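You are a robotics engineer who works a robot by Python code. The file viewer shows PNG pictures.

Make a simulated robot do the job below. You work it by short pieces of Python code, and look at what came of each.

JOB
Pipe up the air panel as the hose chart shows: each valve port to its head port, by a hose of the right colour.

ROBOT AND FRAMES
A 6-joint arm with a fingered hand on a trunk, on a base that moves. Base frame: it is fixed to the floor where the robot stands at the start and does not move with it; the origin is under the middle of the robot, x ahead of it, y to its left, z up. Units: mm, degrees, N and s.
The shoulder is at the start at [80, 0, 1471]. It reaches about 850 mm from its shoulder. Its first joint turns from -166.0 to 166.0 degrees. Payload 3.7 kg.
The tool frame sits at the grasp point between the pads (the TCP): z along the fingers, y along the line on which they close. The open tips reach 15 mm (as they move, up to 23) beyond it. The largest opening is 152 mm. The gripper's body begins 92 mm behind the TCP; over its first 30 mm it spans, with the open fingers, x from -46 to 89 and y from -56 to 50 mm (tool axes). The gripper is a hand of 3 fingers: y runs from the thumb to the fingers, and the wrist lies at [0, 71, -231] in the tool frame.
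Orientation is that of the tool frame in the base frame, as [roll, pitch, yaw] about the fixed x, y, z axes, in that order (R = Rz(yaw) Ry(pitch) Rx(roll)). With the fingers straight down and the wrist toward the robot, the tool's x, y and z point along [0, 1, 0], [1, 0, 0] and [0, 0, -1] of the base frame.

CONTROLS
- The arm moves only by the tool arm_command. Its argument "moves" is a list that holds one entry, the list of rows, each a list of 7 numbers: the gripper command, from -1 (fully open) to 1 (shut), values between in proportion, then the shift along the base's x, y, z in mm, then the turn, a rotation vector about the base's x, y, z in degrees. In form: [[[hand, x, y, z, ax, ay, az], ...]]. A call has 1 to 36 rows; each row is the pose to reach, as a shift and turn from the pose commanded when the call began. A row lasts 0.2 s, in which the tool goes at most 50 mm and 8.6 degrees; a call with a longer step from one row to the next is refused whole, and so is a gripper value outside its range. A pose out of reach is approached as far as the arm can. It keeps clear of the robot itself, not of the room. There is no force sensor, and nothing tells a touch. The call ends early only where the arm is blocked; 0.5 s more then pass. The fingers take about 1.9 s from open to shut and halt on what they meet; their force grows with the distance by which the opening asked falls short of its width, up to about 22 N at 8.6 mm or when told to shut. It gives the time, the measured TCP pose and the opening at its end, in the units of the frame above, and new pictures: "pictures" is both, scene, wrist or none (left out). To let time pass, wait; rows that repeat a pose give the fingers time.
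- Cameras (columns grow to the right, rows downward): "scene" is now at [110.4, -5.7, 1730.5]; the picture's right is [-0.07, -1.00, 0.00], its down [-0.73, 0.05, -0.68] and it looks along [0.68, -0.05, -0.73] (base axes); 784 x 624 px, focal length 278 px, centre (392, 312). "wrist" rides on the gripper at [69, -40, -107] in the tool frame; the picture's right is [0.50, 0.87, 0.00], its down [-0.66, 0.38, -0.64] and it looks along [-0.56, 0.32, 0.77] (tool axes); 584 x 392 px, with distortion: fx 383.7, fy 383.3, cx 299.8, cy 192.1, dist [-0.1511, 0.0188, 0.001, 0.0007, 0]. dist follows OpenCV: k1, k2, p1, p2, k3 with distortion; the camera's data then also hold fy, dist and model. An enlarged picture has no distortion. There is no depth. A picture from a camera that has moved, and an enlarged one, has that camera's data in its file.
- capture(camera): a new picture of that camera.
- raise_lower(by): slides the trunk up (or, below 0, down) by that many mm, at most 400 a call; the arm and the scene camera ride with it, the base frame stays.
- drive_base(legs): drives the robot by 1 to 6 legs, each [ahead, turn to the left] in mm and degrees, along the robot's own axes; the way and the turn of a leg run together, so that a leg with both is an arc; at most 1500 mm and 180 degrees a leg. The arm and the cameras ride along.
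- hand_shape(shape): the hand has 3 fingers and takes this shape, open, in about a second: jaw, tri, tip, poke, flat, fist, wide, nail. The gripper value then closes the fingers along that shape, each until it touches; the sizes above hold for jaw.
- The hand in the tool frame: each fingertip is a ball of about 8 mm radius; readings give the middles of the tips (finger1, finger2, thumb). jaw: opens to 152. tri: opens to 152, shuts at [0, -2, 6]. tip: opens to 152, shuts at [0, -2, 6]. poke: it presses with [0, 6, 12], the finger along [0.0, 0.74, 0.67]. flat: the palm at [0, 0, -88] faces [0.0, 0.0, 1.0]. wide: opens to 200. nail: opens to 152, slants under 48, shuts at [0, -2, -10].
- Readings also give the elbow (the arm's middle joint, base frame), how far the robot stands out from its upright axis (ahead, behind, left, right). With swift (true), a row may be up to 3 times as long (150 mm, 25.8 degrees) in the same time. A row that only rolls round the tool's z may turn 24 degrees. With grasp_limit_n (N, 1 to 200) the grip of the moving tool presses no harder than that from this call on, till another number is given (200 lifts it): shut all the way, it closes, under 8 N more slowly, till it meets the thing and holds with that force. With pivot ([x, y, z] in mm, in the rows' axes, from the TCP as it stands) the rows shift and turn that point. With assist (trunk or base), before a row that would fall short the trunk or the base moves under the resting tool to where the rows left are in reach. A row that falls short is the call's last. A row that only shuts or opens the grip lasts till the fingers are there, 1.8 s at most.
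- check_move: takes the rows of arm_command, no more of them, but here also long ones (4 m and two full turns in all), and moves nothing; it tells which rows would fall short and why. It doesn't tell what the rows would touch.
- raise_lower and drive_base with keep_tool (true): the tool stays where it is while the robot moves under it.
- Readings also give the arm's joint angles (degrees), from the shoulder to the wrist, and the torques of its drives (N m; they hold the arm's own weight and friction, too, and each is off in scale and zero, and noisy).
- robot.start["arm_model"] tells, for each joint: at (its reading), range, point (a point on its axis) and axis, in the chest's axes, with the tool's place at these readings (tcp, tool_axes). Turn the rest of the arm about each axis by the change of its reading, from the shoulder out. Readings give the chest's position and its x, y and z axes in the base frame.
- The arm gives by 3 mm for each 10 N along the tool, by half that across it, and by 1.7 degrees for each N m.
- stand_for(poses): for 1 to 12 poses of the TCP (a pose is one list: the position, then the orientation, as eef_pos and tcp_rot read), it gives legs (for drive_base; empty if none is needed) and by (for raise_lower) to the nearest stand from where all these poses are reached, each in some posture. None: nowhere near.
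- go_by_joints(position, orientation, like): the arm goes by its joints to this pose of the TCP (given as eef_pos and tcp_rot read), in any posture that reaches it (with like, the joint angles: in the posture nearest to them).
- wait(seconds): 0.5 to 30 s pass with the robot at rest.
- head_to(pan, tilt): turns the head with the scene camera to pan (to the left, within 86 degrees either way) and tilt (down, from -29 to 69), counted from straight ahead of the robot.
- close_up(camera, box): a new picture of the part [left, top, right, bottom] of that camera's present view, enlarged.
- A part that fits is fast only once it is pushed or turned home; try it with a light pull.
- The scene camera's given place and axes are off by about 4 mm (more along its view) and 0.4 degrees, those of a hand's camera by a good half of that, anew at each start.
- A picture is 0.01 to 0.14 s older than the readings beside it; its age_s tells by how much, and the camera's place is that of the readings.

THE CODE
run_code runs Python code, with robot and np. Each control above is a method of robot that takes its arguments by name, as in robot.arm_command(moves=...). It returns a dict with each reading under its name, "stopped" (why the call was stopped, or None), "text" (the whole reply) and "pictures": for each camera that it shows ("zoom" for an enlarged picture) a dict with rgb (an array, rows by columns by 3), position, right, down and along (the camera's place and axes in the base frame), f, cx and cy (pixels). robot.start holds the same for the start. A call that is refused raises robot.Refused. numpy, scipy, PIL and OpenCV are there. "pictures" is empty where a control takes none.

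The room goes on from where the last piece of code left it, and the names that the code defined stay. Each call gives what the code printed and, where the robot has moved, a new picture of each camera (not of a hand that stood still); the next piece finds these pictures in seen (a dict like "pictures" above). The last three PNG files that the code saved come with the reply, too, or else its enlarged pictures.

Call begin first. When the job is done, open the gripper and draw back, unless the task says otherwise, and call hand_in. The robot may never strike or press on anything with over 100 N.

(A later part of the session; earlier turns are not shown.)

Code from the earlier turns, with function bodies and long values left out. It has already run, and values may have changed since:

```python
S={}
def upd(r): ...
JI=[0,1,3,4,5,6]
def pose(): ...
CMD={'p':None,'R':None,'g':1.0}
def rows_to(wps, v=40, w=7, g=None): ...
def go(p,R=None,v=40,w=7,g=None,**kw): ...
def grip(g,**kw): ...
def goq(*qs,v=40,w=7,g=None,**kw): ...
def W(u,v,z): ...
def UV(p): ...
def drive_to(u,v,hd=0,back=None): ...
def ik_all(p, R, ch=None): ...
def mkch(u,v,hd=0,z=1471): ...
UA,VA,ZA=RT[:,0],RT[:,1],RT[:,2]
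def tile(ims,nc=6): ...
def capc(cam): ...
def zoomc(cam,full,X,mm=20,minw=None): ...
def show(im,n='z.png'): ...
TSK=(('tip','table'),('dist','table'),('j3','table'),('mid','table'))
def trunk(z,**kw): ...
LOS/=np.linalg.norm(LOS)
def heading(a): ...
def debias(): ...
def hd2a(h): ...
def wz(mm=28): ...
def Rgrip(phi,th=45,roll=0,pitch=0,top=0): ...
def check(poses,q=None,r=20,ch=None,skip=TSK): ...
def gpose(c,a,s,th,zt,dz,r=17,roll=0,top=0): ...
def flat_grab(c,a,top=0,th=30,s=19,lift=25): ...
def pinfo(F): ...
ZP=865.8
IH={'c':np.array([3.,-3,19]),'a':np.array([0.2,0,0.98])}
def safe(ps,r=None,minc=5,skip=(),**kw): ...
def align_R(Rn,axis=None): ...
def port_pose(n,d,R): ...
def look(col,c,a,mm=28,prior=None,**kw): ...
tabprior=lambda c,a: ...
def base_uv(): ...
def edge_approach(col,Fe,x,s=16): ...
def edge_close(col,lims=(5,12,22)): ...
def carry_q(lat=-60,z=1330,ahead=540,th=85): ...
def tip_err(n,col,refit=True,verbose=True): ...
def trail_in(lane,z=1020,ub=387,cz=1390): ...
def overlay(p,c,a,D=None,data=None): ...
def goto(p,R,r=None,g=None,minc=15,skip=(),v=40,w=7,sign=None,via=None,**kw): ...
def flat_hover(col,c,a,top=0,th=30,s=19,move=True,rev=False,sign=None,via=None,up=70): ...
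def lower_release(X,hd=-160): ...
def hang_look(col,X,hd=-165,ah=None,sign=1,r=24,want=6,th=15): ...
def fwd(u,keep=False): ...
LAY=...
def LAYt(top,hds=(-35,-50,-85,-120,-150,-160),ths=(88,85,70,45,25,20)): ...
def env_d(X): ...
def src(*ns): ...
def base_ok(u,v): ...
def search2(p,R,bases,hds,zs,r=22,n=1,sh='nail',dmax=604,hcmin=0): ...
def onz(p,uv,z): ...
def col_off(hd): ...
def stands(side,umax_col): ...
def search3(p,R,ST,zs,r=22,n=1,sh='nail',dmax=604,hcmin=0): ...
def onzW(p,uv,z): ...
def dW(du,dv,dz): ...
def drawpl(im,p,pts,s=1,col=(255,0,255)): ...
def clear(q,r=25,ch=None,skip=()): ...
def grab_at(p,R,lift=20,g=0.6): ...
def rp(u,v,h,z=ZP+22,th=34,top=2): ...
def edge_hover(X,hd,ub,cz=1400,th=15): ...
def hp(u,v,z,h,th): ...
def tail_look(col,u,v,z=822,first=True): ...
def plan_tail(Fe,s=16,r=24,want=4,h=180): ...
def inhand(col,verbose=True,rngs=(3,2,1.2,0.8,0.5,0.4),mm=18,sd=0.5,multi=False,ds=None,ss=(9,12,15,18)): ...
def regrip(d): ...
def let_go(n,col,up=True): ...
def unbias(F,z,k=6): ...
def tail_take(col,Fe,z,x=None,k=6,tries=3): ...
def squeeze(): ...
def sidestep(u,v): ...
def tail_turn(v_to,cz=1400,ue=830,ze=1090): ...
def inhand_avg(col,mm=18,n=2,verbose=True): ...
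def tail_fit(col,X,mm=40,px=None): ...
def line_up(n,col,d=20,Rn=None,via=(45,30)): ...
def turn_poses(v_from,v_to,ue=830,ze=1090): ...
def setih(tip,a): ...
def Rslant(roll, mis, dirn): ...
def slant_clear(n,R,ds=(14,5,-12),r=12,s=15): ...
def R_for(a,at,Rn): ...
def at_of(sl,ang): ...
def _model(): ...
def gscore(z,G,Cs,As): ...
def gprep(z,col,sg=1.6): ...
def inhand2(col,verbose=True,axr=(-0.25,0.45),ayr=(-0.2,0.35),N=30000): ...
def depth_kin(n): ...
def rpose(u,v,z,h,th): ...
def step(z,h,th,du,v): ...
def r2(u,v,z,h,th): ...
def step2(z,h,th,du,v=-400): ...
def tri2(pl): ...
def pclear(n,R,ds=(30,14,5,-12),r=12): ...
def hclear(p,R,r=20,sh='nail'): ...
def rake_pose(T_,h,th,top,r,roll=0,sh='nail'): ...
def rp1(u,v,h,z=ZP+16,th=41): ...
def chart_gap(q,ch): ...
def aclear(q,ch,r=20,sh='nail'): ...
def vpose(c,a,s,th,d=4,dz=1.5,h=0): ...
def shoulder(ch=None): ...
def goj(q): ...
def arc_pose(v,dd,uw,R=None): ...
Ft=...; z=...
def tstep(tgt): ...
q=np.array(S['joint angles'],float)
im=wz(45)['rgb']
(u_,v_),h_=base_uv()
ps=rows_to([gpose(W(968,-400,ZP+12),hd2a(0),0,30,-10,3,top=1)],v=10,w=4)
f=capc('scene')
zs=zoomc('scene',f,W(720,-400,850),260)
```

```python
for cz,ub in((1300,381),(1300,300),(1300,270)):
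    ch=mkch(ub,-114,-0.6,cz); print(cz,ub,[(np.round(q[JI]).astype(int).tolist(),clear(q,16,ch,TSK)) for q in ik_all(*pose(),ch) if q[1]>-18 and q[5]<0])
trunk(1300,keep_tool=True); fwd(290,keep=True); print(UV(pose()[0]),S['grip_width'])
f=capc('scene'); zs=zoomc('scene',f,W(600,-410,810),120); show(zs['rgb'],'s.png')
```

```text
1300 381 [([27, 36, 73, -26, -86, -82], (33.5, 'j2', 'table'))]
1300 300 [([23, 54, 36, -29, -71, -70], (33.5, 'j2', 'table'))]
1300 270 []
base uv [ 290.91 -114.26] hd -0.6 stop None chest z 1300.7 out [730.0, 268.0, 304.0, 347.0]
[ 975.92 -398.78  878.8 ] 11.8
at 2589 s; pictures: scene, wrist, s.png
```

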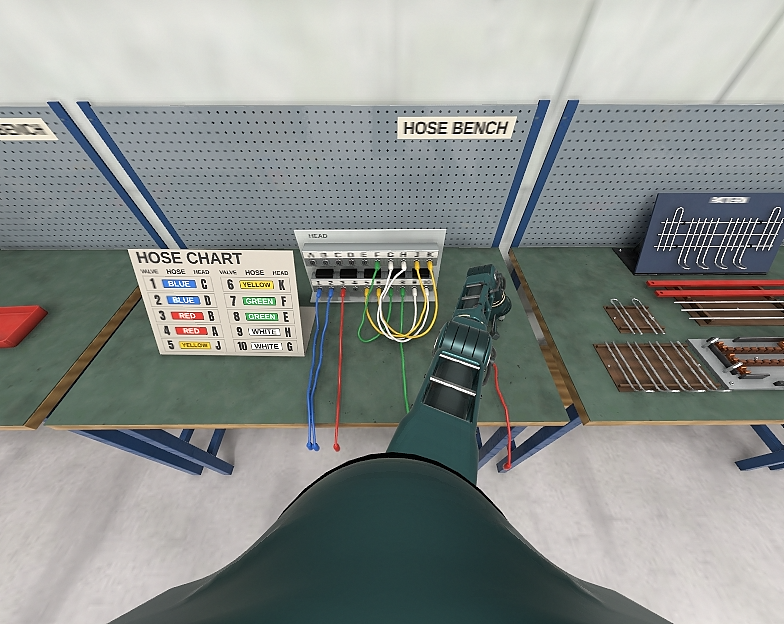

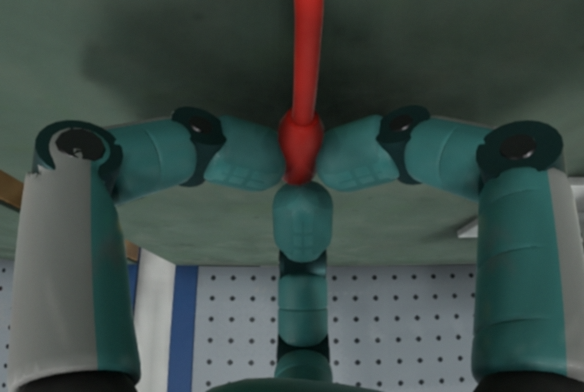

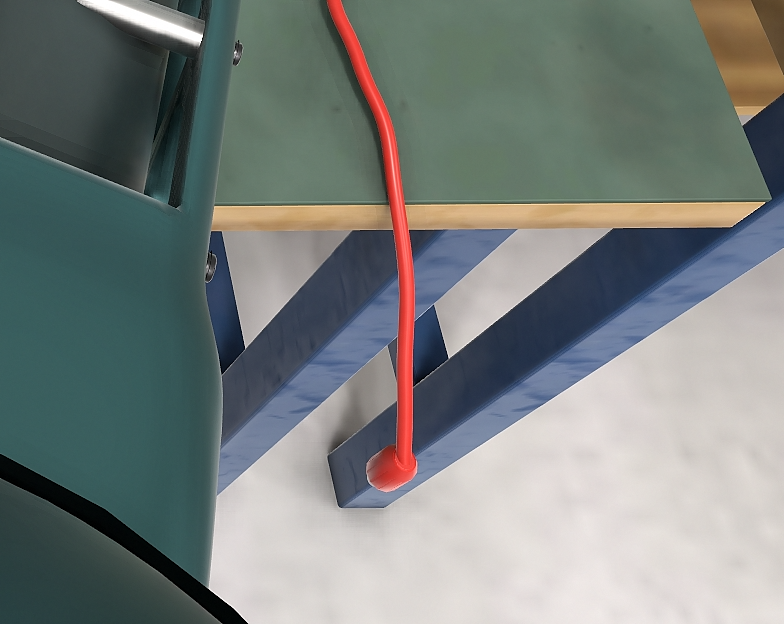

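```python
for w_ in LAY: print(np.round(UV(w_[0])),round(heading(w_[1][:,2])),round(np.degrees(np.arccos(-w_[1][2,2]))),w_[2:] )
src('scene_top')
for ub in(335,360):
  ch=mkch(ub,-114,-0.6,1476)
  for p,R in LAYt(1): print(ub,np.round(UV(p)),[(np.round(q[JI]).astype(int).tolist(),clear(q,16,ch,TSK)[0]) for q in ik_all(p,R,ch) if q[1]>-18 and q[5]<0 and abs(q[0])<110])
```

```text
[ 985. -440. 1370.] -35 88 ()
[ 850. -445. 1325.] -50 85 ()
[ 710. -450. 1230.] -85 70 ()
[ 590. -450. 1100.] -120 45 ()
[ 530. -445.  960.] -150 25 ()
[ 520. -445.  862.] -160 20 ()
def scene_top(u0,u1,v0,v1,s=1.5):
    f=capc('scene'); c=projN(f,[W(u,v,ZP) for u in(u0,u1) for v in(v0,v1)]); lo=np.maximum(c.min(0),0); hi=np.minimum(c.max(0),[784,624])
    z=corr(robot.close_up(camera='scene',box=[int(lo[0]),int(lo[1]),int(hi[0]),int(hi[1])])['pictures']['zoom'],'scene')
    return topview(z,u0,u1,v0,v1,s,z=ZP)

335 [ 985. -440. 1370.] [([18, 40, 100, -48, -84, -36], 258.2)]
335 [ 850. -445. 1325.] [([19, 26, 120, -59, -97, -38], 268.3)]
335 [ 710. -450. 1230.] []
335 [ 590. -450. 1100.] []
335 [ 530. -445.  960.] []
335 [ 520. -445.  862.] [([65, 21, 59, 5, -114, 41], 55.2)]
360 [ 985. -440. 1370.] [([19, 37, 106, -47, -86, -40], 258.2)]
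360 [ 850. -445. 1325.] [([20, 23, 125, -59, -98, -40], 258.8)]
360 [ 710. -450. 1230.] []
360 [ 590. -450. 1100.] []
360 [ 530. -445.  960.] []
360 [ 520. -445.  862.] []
at 2589 s; pictures: none, as the robot has not moved
```

```python
fwd(355); pp=pose()[0]; print(UV(pp))
ps=rows_to([(W(UV(pp)[0],-405,868.5),CMD['R'])],v=4); safe(ps,r=16,minc=0,quiet=True)
grip(0.55,quiet=True); upd(robot.wait(seconds=1))
cR=W(UV(pp)[0]+8,-405,ZP)
go(CMD['p']-CMD['R']@LOS*26+[0,0,4],CMD['R'],v=8,quiet=True); debias()
z=wz(45); Ft,z=look('r',cR,hd2a(0),prior=tabprior,rngs=(8,6,4,2.5,1.5,1.0,0.6,0.4),mm=34); pinfo(Ft); show(overlay(z,Ft['c'],Ft['a']))
p,R=gpose(Ft['c'],Ft['a'],19,30,-10,3,top=0)
for ub,cz in((355,1300),(400,1300),(440,1300),(440,1400)):
    ch=mkch(ub,-114,-0.6,cz); print(ub,cz,[(np.round(q[JI]).astype(int).tolist(),clear(q,24,ch,TSK)) for q in ik_all(p,R,ch) if q[1]>-18 and q[5]<0])
```

```text
base uv [ 354.37 -112.17] hd -0.5 stop None chest z 1298.8 out [729.0, 268.0, 304.0, 347.0]
[1040.78 -398.77  879.8 ]
Traceback (most recent call last):
  File "code339", line 2, in <module>
    ps=rows_to([(W(UV(pp)[0],-405,868.5),CMD['R'])],v=4); safe(ps,r=16,minc=0,quiet=True)
                                                          ~~~~^^^^^^^^^^^^^^^^^^^^^^^^^^^
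  File "code61", line 4, in safe
    if ck['err']>1 or ck['clear'][0]<minc or ck['jump']>25: raise RuntimeError(str(ck))
                                                            ^^^^^^^^^^^^^^^^^^^^^^^^^^^
RuntimeError: {'q': [23, 62, 16, -32, -61, -63], 'margin': 13.8, 'err': 1.1, 'clear': (3.9, 'j3', 'table'), 'jump': 5.2}
at 2591 s; pictures: scene, wrist
```

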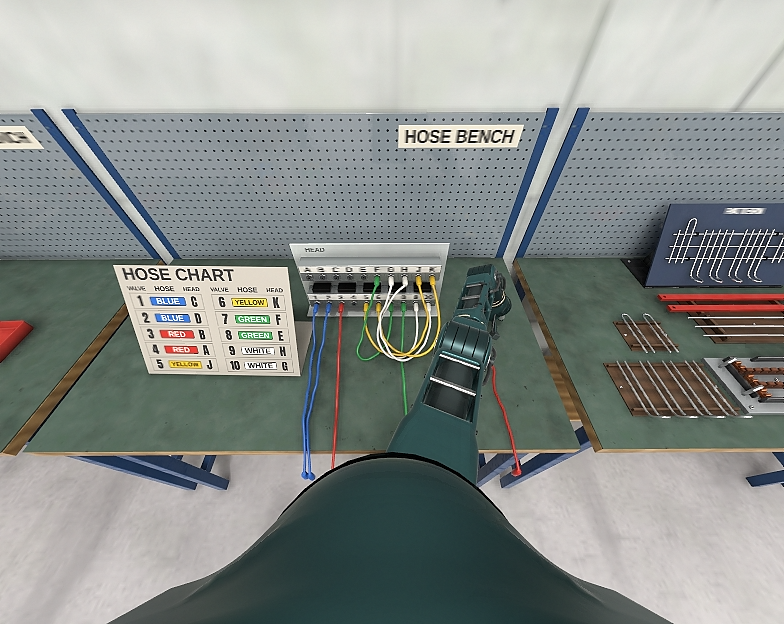

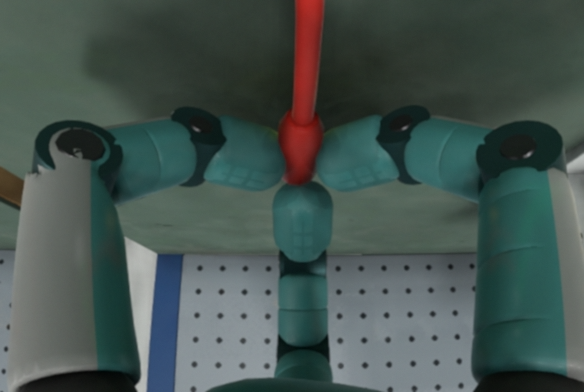

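```python
fwd(450,keep=True); pp=pose()[0]; print(UV(pp),S['joint angles'])
ps=rows_to([(W(UV(pp)[0],UV(pp)[1],870),CMD['R'])],v=4); safe(ps,r=16,minc=0,quiet=True)
grip(0.55,quiet=True); upd(robot.wait(seconds=1))
cR=W(UV(pp)[0]+8,UV(pp)[1],ZP)
go(CMD['p']-CMD['R']@LOS*26+[0,0,14],CMD['R'],v=8,quiet=True); debias()
z=wz(45); show(z['rgb'],'w.png'); Ft,z=look('r',cR,hd2a(0),prior=tabprior,rngs=(8,6,4,2.5,1.5,1.0,0.6,0.4),mm=34); pinfo(Ft); show(overlay(z,Ft['c'],Ft['a']))
p,R=gpose(Ft['c'],Ft['a'],19,30,-10,3,top=0)
print([(np.round(q[JI]).astype(int).tolist(),clear(q,24,None,TSK)) for q in ik_all(p,R) if q[1]>-18 and q[5]<0])
```

```text
base uv [ 450.79 -115.12] hd -0.9 stop None chest z 1300.0 out [635.0, 268.0, 304.0, 347.0]
[1039.67 -399.89  877.7 ] [27.0, 34.5, 0.0, 75.6, -26.3, -87.1, -82.5]
fit inl 82 / 82 [10, 0, 19, 27, 17, 0] rms 0.1 
plug [1045.22 -401.32  865.75] heading -2.2 pitch -0.5
[([38, 49, 44, 32, -107, 20], (18.2, 'j2', 'table'))]
at 2599 s; pictures: scene, wrist, w.png, z.png
```

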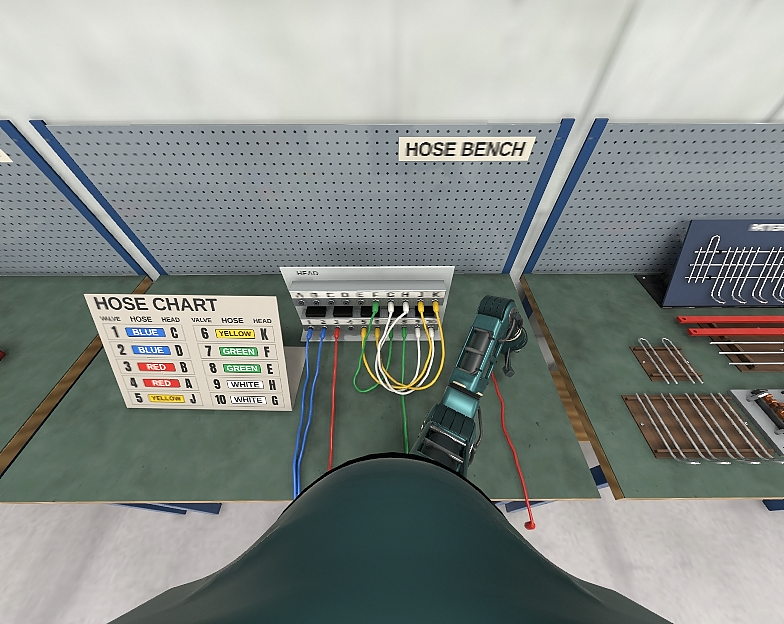

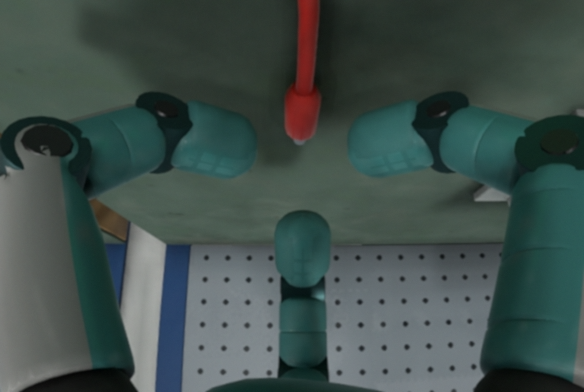

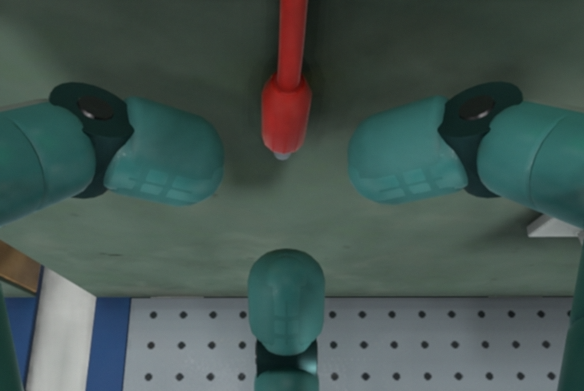

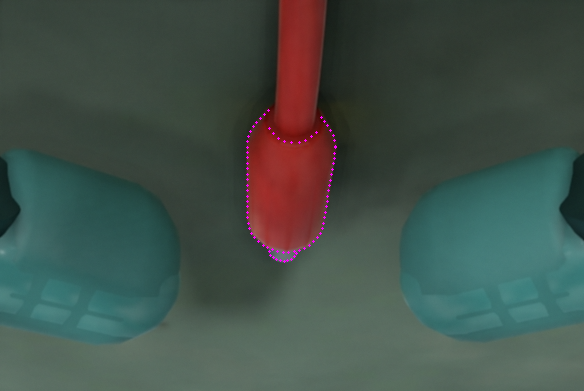

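```python
trunk(1360); fwd(490); debias()
for dz in(0,45): print([(np.round(q[JI]).astype(int).tolist(),clear(q,24,None,TSK)) for q in ik_all(p+[0,0,dz],R) if q[1]>-18 and q[5]<0])
goto(p+[0,0,50],R,g=0.55,minc=5,quiet=True,sign=1,skip=()); debias()
Ft,z=flat_hover('r',Ft['c'],Ft['a'],top=0,move=False)
flat_grab(Ft['c'],Ft['a'],top=0,lift=25)
show(tile([overlay(z,Ft['c'],Ft['a']),wz(30)['rgb']],2))
```

```text
base uv [ 484.99 -118.09] hd -0.4 stop None chest z 1357.5 out [620.0, 268.0, 304.0, 353.0]
[([42, 41, 49, 31, -105, 15], (18.2, 'j2', 'table'))]
[([42, 40, 60, 33, -114, 21], (53.4, 'cam', 'topman'))]
Traceback (most recent call last):
  File "code341", line 3, in <module>
    goto(p+[0,0,50],R,g=0.55,minc=5,quiet=True,sign=1,skip=()); debias()
    ~~~~^^^^^^^^^^^^^^^^^^^^^^^^^^^^^^^^^^^^^^^^^^^^^^^^^^^^^^
  File "code91", line 5, in goto
    if not qs: raise RuntimeError('no ik')
               ^^^^^^^^^^^^^^^^^^^^^^^^^^^
RuntimeError: no ik
at 2602 s; pictures: scene, wrist
```

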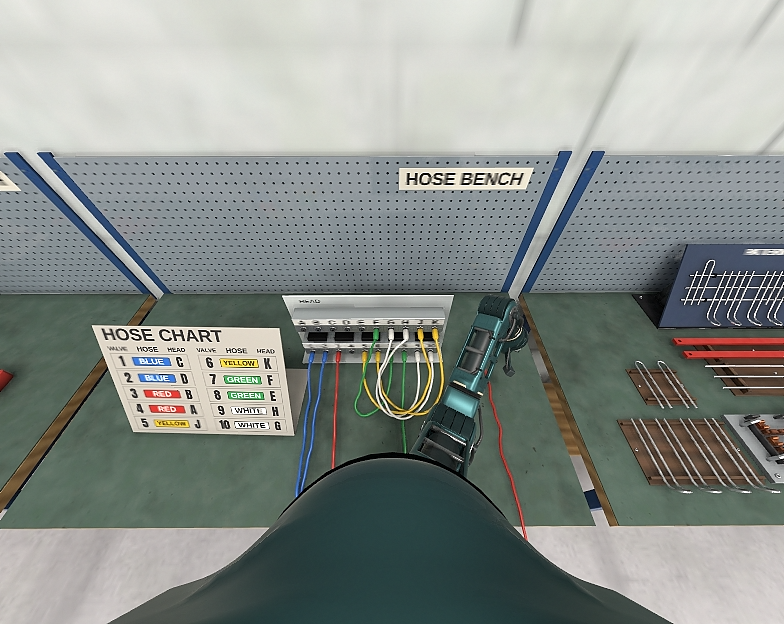

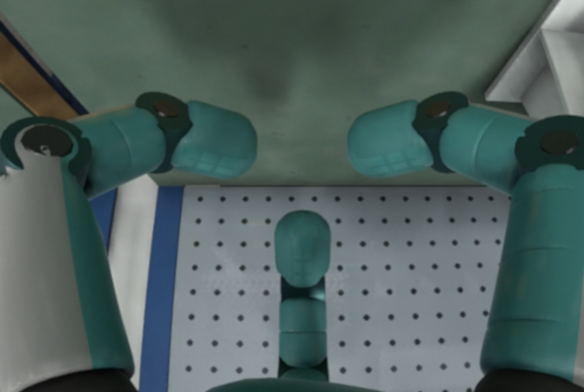

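```python
trunk(1385); debias()
for dz in(-6,0,45): print([(np.round(q[JI]).astype(int).tolist(),clear(q,24,None,TSK)) for q in ik_all(p+[0,0,dz],R) if q[1]>-18 and q[5]<0])
goto(p+[0,0,48],R,g=0.55,minc=5,quiet=True,sign=1,skip=()); debias()
Ft,z=flat_hover('r',Ft['c'],Ft['a'],top=0,move=False)
flat_grab(Ft['c'],Ft['a'],top=0,lift=25)
show(tile([overlay(z,Ft['c'],Ft['a']),wz(30)['rgb']],2))
```

```text
[([41, 44, 33, 30, -95, 9], (12.2, 'j2', 'table'))]
[([41, 43, 36, 30, -97, 10], (18.2, 'j2', 'table'))]
[([41, 41, 52, 31, -108, 17], (53.4, 'cam', 'topman'))]
fit inl 108 / 117 [10, 27, 16, 40, 15, 0] rms 0.1 
plug [1042.33 -401.28  865.8 ] -1.9
touch at -1.0 dtq -4.4 meas dz 2.8
held 14.8 [[12.0, 6.5, -10.5], [-13.3, 8.1, -9.8], [-0.1, -16.7, -10.4]]
at 2615 s; pictures: scene, wrist, z.png
```

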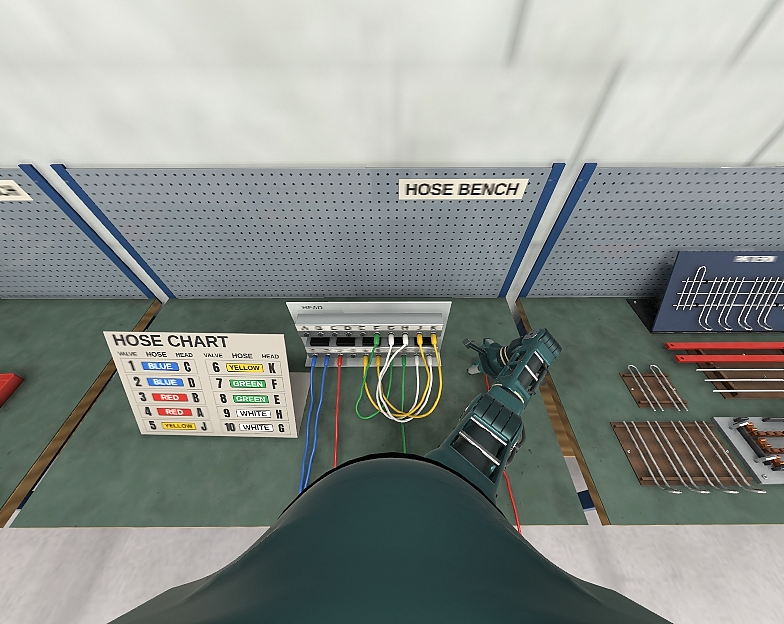

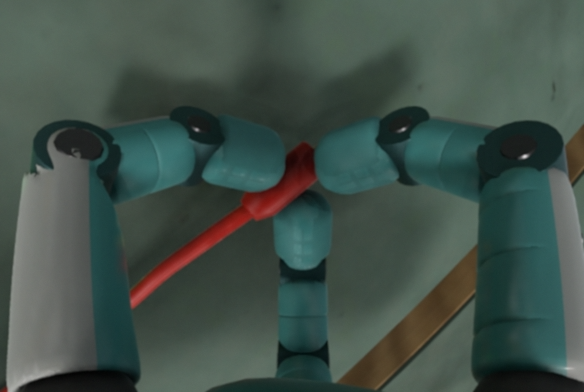

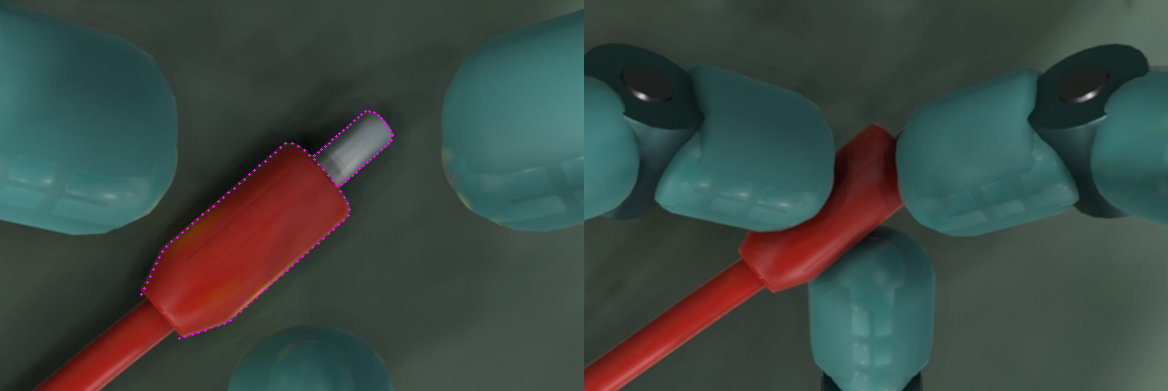

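```python
trunk(1476)
w1=(W(1010,-415,1100),Rgrip(-12,55)); w2=(W(1000,-420,1220),Rgrip(-22,72))
ps=rows_to([w1,w2],v=15,w=4); print(check(ps,r=16))
ch=mkch(335,-117,-0.4,1476)
for p_,R_ in [w2]+[l[:2] for l in LAY]: print(np.round(UV(p_)),[(np.round(q[JI]).astype(int).tolist(),clear(q,16,ch,TSK)[0]) for q in ik_all(p_,R_,ch) if q[1]>-18 and q[5]<0 and abs(q[0])<110])
safe(ps,r=16,quiet=True); fwd(335,keep=True)
safe(rows_to([(W(1010,-420,1375),LAY[0][1])],v=15,w=4),r=16,quiet=True); upd(robot.wait(seconds=2)); print(S['grip_width'],S['fingertips'])
f=capc('scene'); zs=zoomc('scene',f,W(980,-410,950),200); show(zs['rgb'],'s.png')
```

```text
{'q': [52, 19, 116, 55, -102, 35], 'margin': 4.7, 'err': 0.0, 'clear': (66.7, 'cam', 'plate'), 'jump': 8.3}
[1000. -420. 1220.] [([37, 35, 87, 45, -84, 33], 154.8)]
[ 985. -440. 1370.] [([34, 38, 105, 34, -79, 46], 262.1)]
[ 850. -445. 1325.] [([38, 20, 130, 24, -86, 57], 264.7)]
[ 710. -450. 1230.] [([31, 8, 139, -9, -92, 86], 257.5)]
[ 590. -450. 1100.] [([43, 2, 131, -10, -94, 118], 242.5)]
[ 530. -445.  960.] [([59, -2, 111, -2, -75, 143], 125.2)]
[ 520. -445.  862.] [([63, -2, 90, -2, -54, 151], 55.2)]
base uv [ 344.64 -117.31] hd -0.6 stop None chest z 1475.9 out [678.0, 268.0, 304.0, 344.0]
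14.6 [[12.1, 7.1, -10.4], [-12.6, 6.8, -9.9], [-0.1, -16.7, -10.4]]
at 2631 s; pictures: scene, wrist, s.png
```

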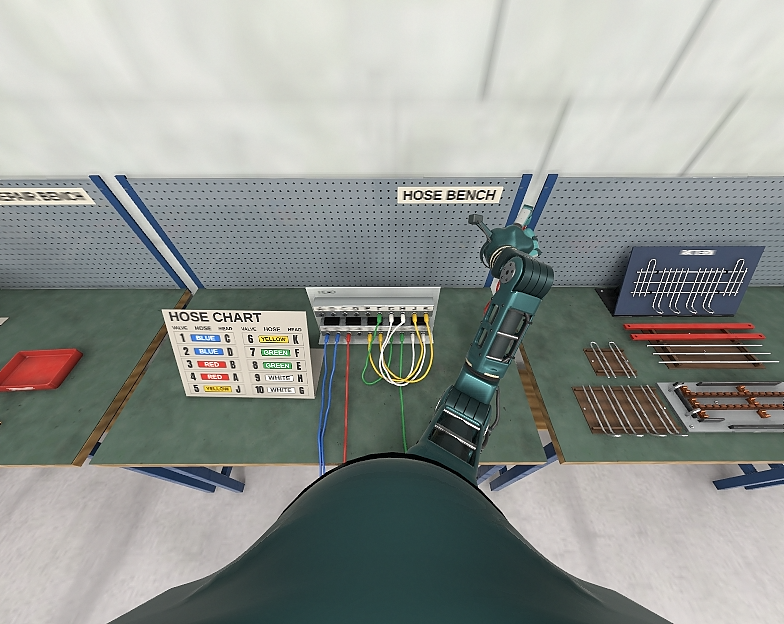

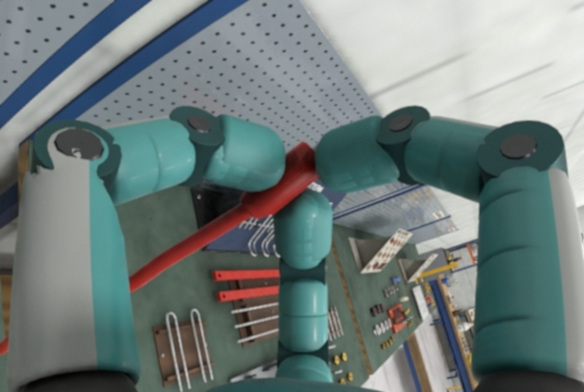

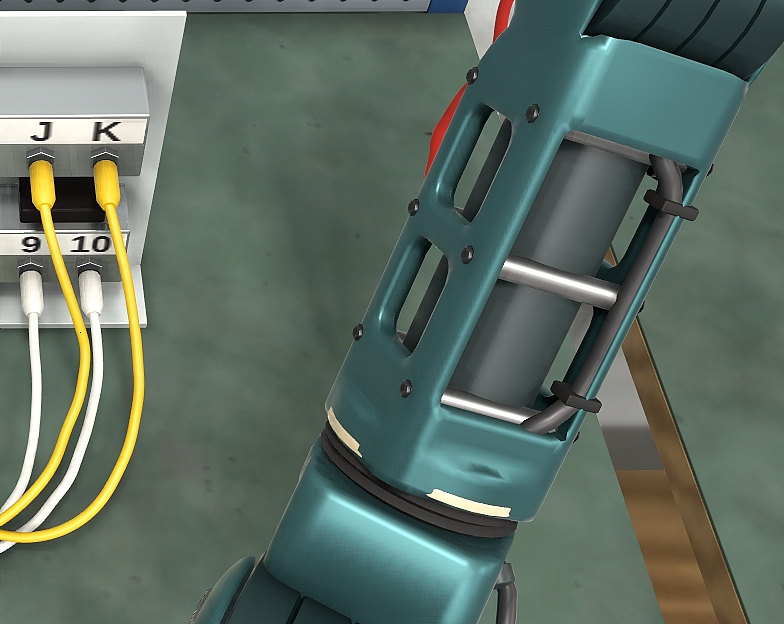

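```python
L2=[(l[0]+dW(0,18,0),l[1]) for l in LAY]
ps=rows_to(L2[:4],v=18,w=5); print(check(ps,r=16)); safe(ps,r=16,quiet=True); print(S['grip_width'])
f=capc('scene'); zs=zoomc('scene',f,W(820,-420,900),260); show(zs['rgb'],'s.png')
```

```text
{'q': [42, 0, 134, -11, -95, 119], 'margin': 5.2, 'err': 0.0, 'clear': (242.4, 'j2', 'table'), 'jump': 3.8}
14.7
at 2637 s; pictures: scene, wrist, s.png
```

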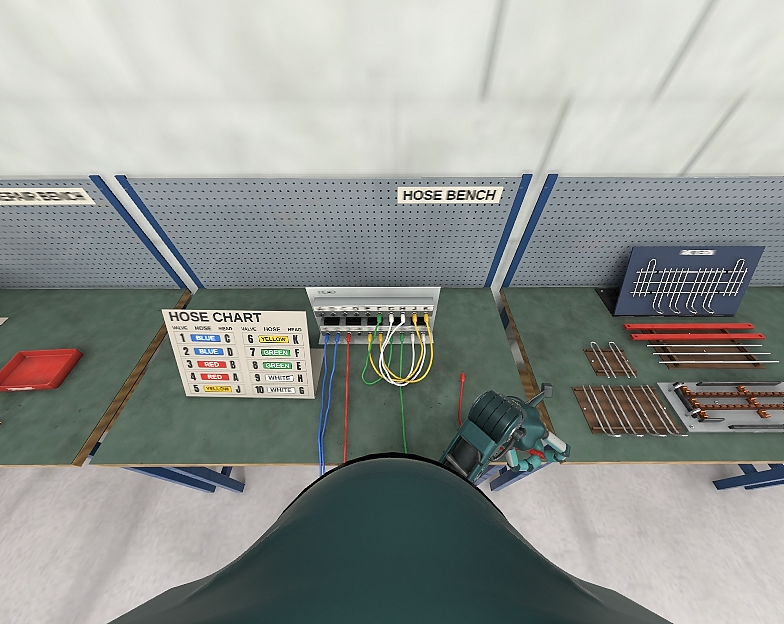

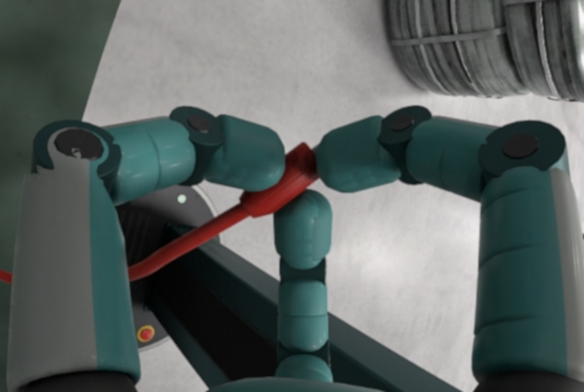

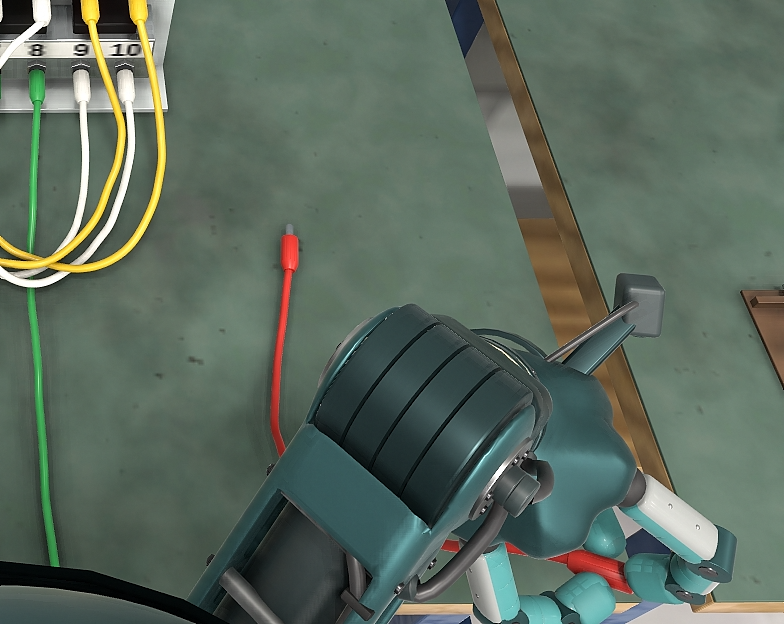

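```python
print(onzW(zs,(290,235),ZP))
ps=rows_to(L2[4:],v=14,w=5); print(check(ps,r=16)); safe(ps,r=16,quiet=True); print(S['grip_width'])
f=capc('scene'); zs=zoomc('scene',f,W(760,-420,870),260); show(zs['rgb'],'s.png')
```

```text
[ 904.33 -362.34  865.8 ]
{'q': [63, -5, 93, -2, -55, 151], 'margin': 15.0, 'err': 0.0, 'clear': (55.1, 'j2', 'table'), 'jump': 2.9}
14.6
at 2646 s; pictures: scene, wrist, s.png
```

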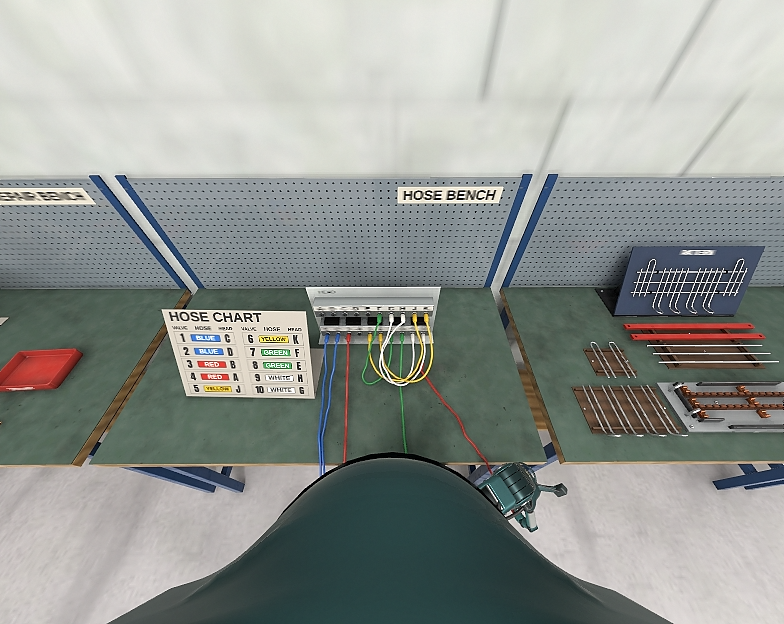

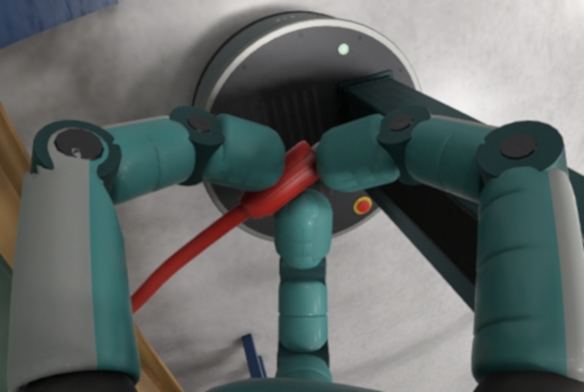

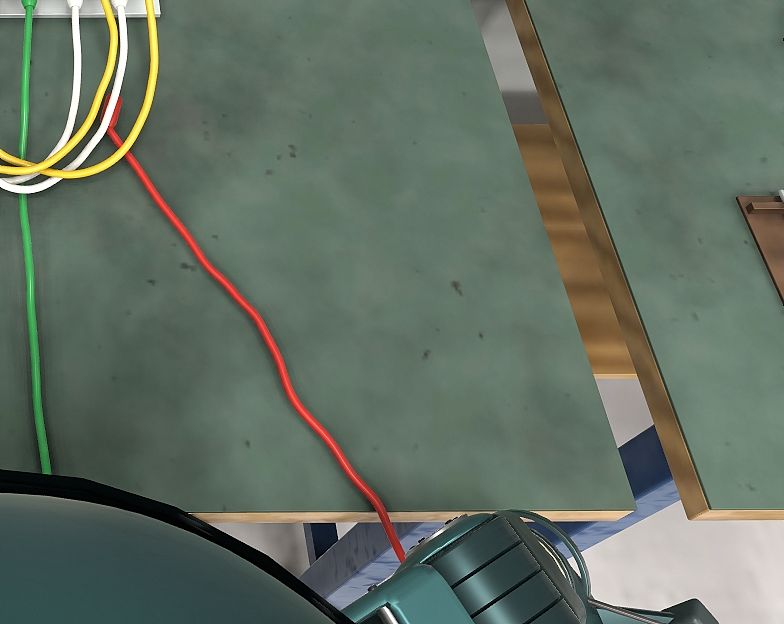

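```python
trunk(1400,keep_tool=True)
X=lower_release(W(543,-425,802),hd=-160)
Fe,z,res=hang_look('r',X,hd=-160); show(overlay(z,Fe['c'],Fe['a']))
```

```text
88 [11, 1, 18, 41, 16, 1] plug [ 550.48 -413.98  761.32] heading -147.2 pitch -50.0
95 [11, 8, 18, 42, 14, 2] plug [ 550.34 -413.36  760.78] heading -148.7 pitch -50.4
cost,dh,el,mis,off,clear [30.2, -5, 75, 25, 3, 6.9] [ 59.  -5.  93.   5. -53. 147.]
cost,dh,el,mis,off,clear [30.6, 0, 75, 25, 5, 6.5] [ 61.  -6.  94.  10. -54. 139.]
cost,dh,el,mis,off,clear [31.6, -5, 80, 30, 0, 7.6] [ 63.  -6.  93.  13. -54. 142.]
at 2659 s; pictures: scene, wrist, z.png
```

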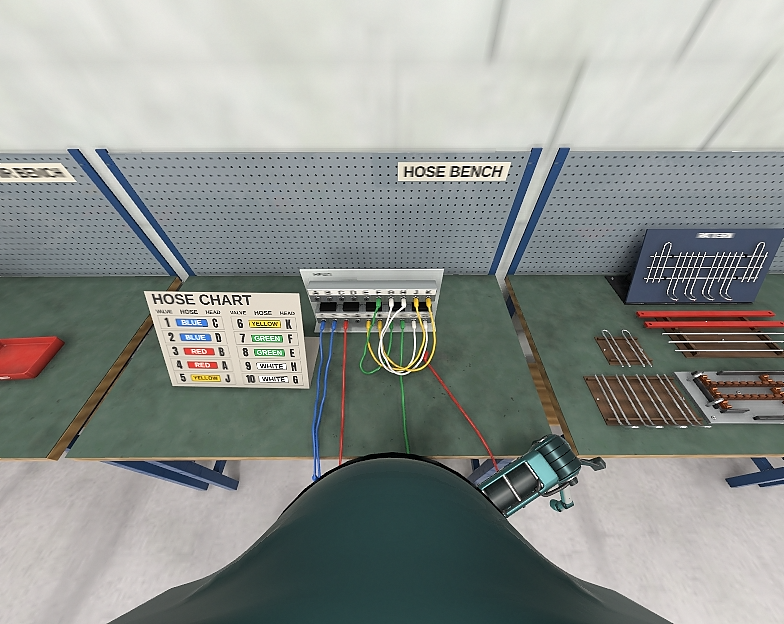

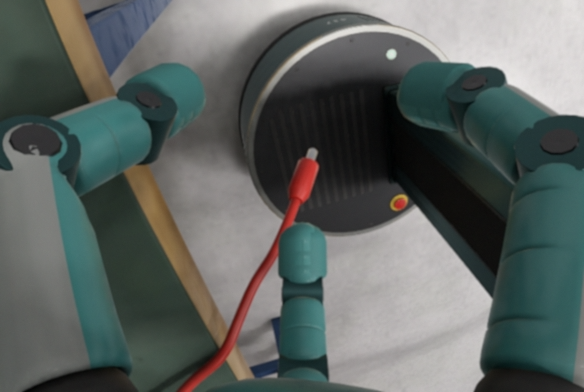

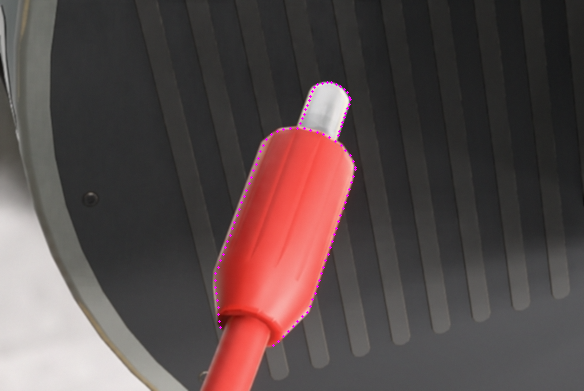

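```python
Fe,z=edge_approach('r',Fe,res[0]); im=overlay(z,Fe['c'],Fe['a'])
go(CMD['p']+CMD['R']@np.array([1.6,-1.0,-4.0]),CMD['R'],v=3,quiet=True)
edge_close('r'); zt=inhand2('r',ayr=(-0.2,0.45)); show(tile([im,overlay(zt,IH['c'],IH['a'])],2))
```

```text
93 [12, 5, 18, 38, 13, 0] plug [ 551.57 -414.1   762.33] heading -149.4 pitch -51.2
F [-2.38  0.87  1.76]
87 [12, 5, 15, 34, 13, 1] plug [ 550.42 -412.94  761.17] heading -147.8 pitch -50.4
residual (tool) [0.95 0.56 1.79]
[[11.3, 5.7, 5.8], [-13.1, 7.2, 6.0], [-0.1, -12.9, 6.7]] 11.0
[[10.5, 5.6, 6.2], [-12.6, 7.5, 4.6], [-0.3, -12.4, 5.9]] 11.1
[[10.0, 6.7, 4.3], [-12.6, 7.5, 4.6], [-0.3, -12.4, 5.9]] 10.8
tip [ 2.39  2.   29.31] a [0.163, 0.067, 0.984] slant 10.1 at 22 s,cr,cl [12.77  0.03 -0.27] score 30.9 sd [0.24 0.15 0.38] w 10.8
at 2670 s; pictures: scene, wrist, z.png
```

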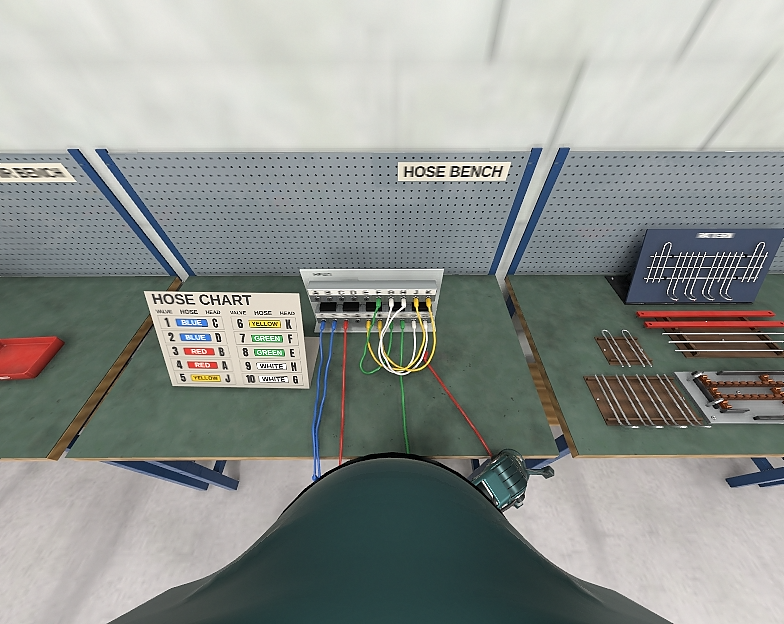

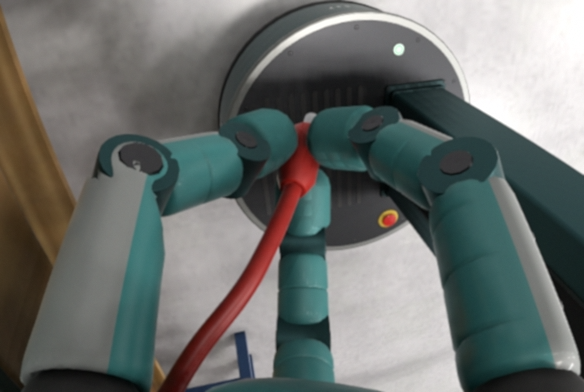

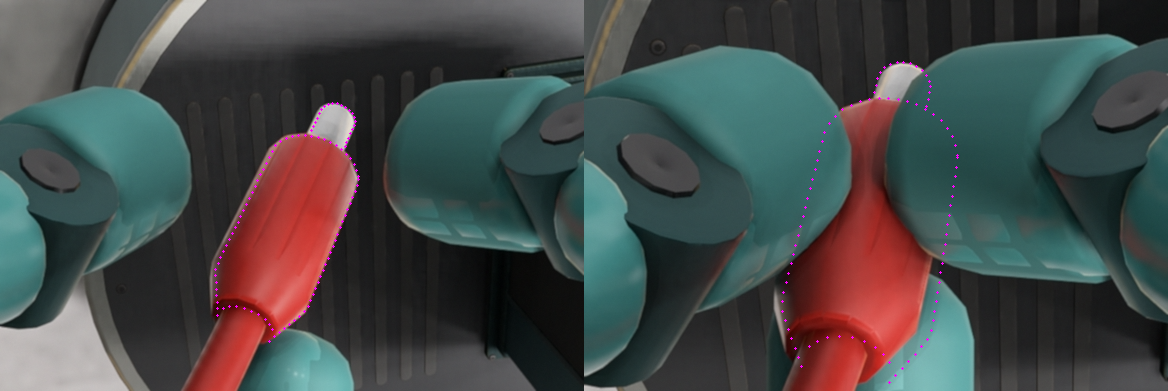

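```python
go(CMD['p']+[0,0,25]-UA*10,CMD['R'],v=10,quiet=True)
trunk(1470); go(CMD['p']+[0,0,max(10,930-CMD['p'][2])],CMD['R'],v=15,quiet=True)
fwd(230); f=capc('scene'); zs=zoomc('scene',f,W(760,-330,870),260); show(zs['rgb'],'s.png')
go(CMD['p']+[0,0,70],CMD['R'],v=20,quiet=True)
fwd(160)
qc=carry_q(ahead=560,th=90,lat=-220); goq(qc,v=25,w=6,quiet=True); debias()
fwd(-10); upd(robot.wait(seconds=2))
zt=inhand2('r'); show(overlay(zt,IH['c'],IH['a']))
```

```text
base uv [ 225.02 -115.37] hd -0.6 stop None chest z 1467.5 out [286.0, 268.0, 304.0, 388.0]
base uv [ 158.56 -114.97] hd -0.5 stop None chest z 1467.6 out [287.0, 268.0, 304.0, 387.0]
base uv [ -10.94 -111.  ] hd -0.6 stop None chest z 1468.0 out [577.0, 268.0, 304.0, 343.0]
tip [-0.59  1.28 29.88] a [0.046, 0.02, 0.999] slant 2.9 at 23 s,cr,cl [12.98 -0.04 -0.88] score 29.5 sd [0.21 0.1  0.35] w 11.0
at 2691 s; pictures: scene, wrist, s.png, z.png
```

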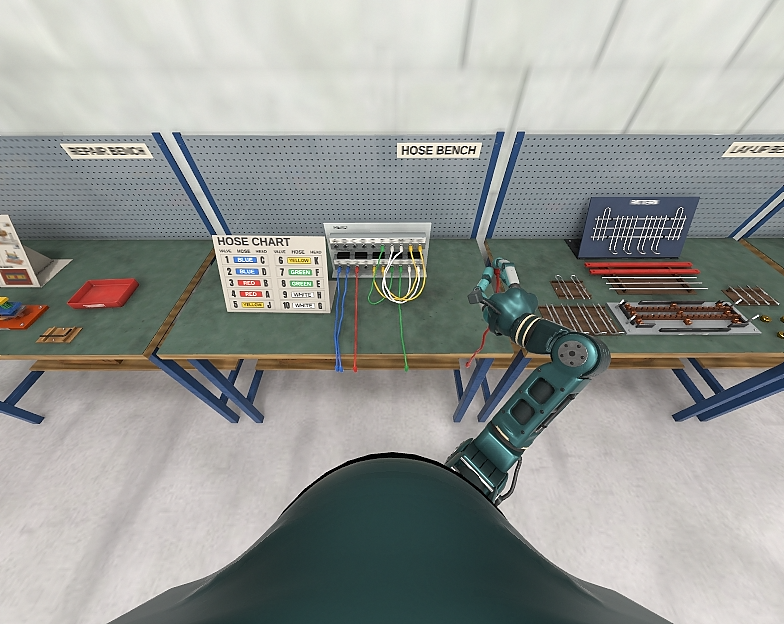

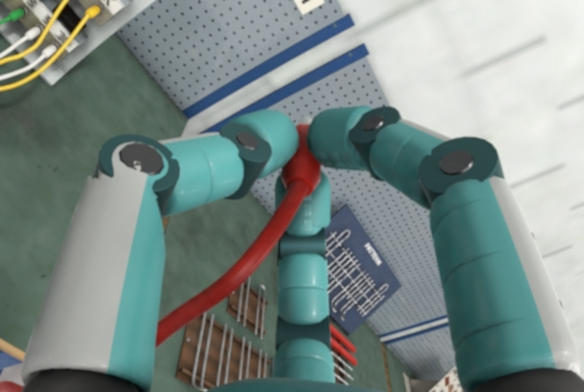

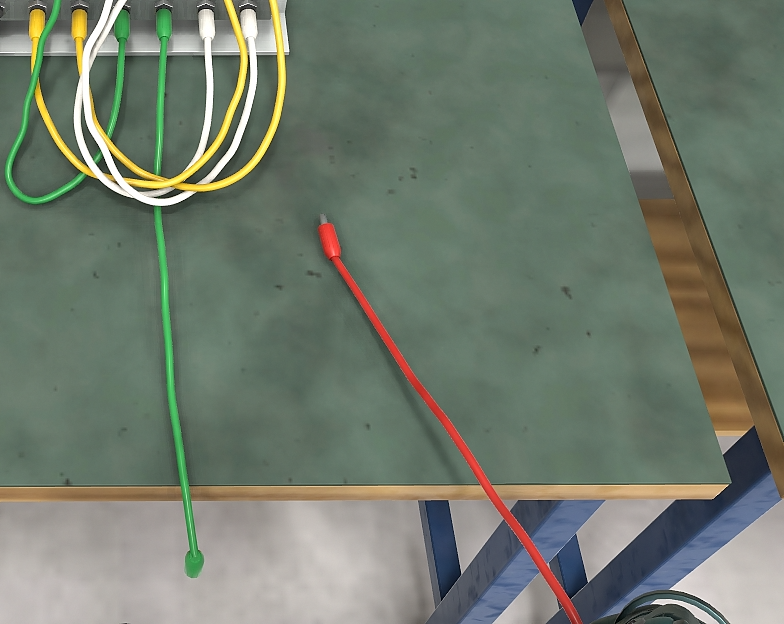

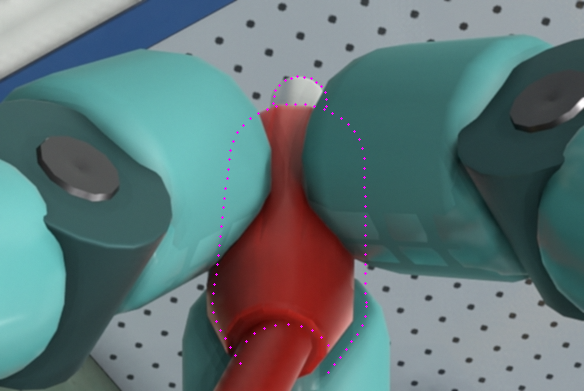

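```python
R=align_R(Rslant(0,0,0)); print(pclear('b4',R))
for vb in(-111,-40):
    ch=mkch(385,vb,0,1350); print(vb,[[(np.round(q[JI]).astype(int).tolist(),clear(q,12,ch,skip=TSK)) for q in ik_all(port_pose('b4',d,R),R,ch) if q[5]<0 and abs(q[0])<100] for d in(70,-25)])
drive_to(-10,-30,0,back=True); upd(robot.wait(seconds=1))
safe(rows_to([(W(base_uv()[0][0]+560,-100,1330),Rgrip(0,88))],v=25,w=6),quiet=True); upd(robot.wait(seconds=2))
trail_in(-95,z=1065,ub=300,cz=1390); print(UV(pose()[0]))
f=capc('scene'); zs=zoomc('scene',f,W(800,-50,900),260); show(zs['rgb'],'s.png')
```

```text
(21.1, 'body', 'table', -12)
-111 [[([-12, -9, 98, 47, -31, 16], (21.2, 'body', 'table'))], [([-9, 7, 81, 53, -33, 9], (-2.7, 'tip', 'botman'))]]
-40 [[([5, -10, 99, 60, -45, 0], (21.2, 'body', 'table'))], [([3, 6, 81, 61, -43, -1], (-2.7, 'tip', 'botman'))]]
[[0, -89.9971219932159], [-80.98519740368948, 0], [0, 90.59712199321586]]
base uv [-16.97 -33.31] hd 4.5 stop None chest z 1467.4 out [577.0, 268.0, 304.0, 344.0]
base uv [299.56  -1.85] hd 4.7 stop None chest z 1391.3 out [565.0, 268.0, 304.0, 304.0]
[ 858.73  -94.84 1065.3 ]
at 2719 s; pictures: scene, wrist, s.png
```

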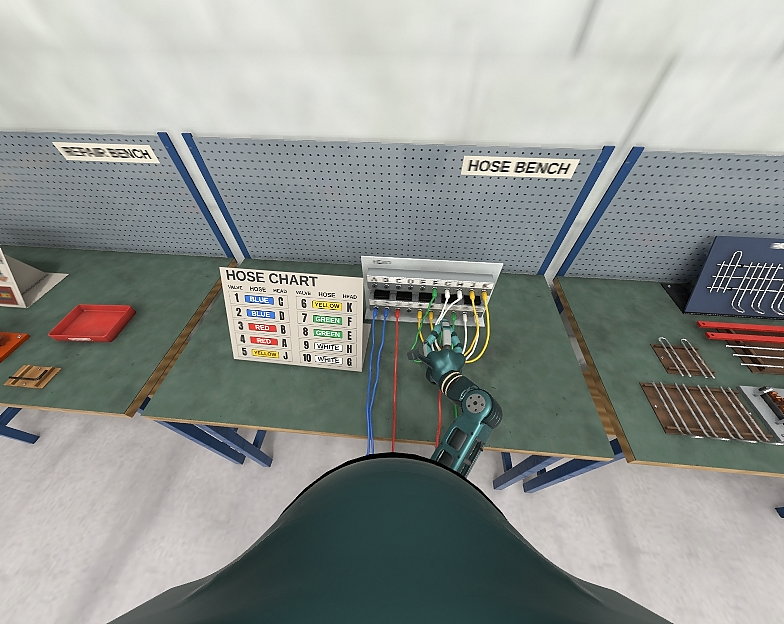

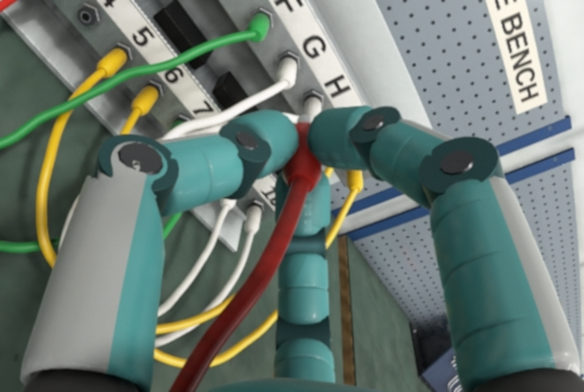

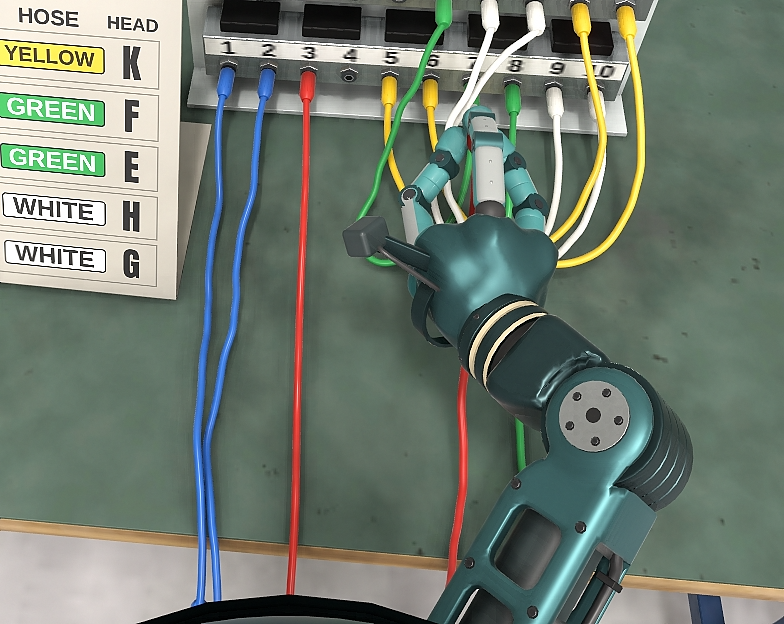

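```python
zt=inhand2('r'); Ri=align_R(Rgrip(0,90))
safe(rows_to([(W(875,5,1050),Ri)],v=12,w=5),r=12,quiet=True)
trunk(1350,keep_tool=True); fwd(375); print(UV(pose()[0]))
safe(rows_to([(port_pose('b4',45,Ri)+dW(0,16,45),Ri),(port_pose('b4',26,Ri)+dW(0,14,8),Ri),(port_pose('b4',22,Ri),Ri)],v=10,w=5),r=12,minc=1,quiet=True); debias()
zt=inhand2('r'); e,_,ks=tip_err('b4','r',refit=False)
show(overlay(zt,IH['c'],IH['a'])); f=capc('scene'); zs=zoomc('scene',f,W(940,-20,920),130); show(zs['rgb'],'s.png')
```

```text
tip [-0.57 -0.03 29.94] a [0.01, -0.02, 1.0] slant 1.3 at -63 s,cr,cl [13.05 -0.01 -0.66] score 30.0 sd [0.17 0.09 0.28] w 11.3
base uv [375.58   0.51] hd 4.6 stop None chest z 1352.0 out [588.0, 268.0, 304.0, 304.0]
[ 943.44   11.4  1049.9 ]
tip [-0.17 -0.19 29.77] a [0.028, -0.02, 0.999] slant 2.0 at -36 s,cr,cl [12.99 -0.01 -0.87] score 29.0 sd [0.15 0.12 0.28] w 11.3
rings ['b4', 'E'] tip - port [-20.07   1.04   1.63] heading 0.6 pitch 0.9
at 2741 s; pictures: scene, wrist, z.png, s.png
```

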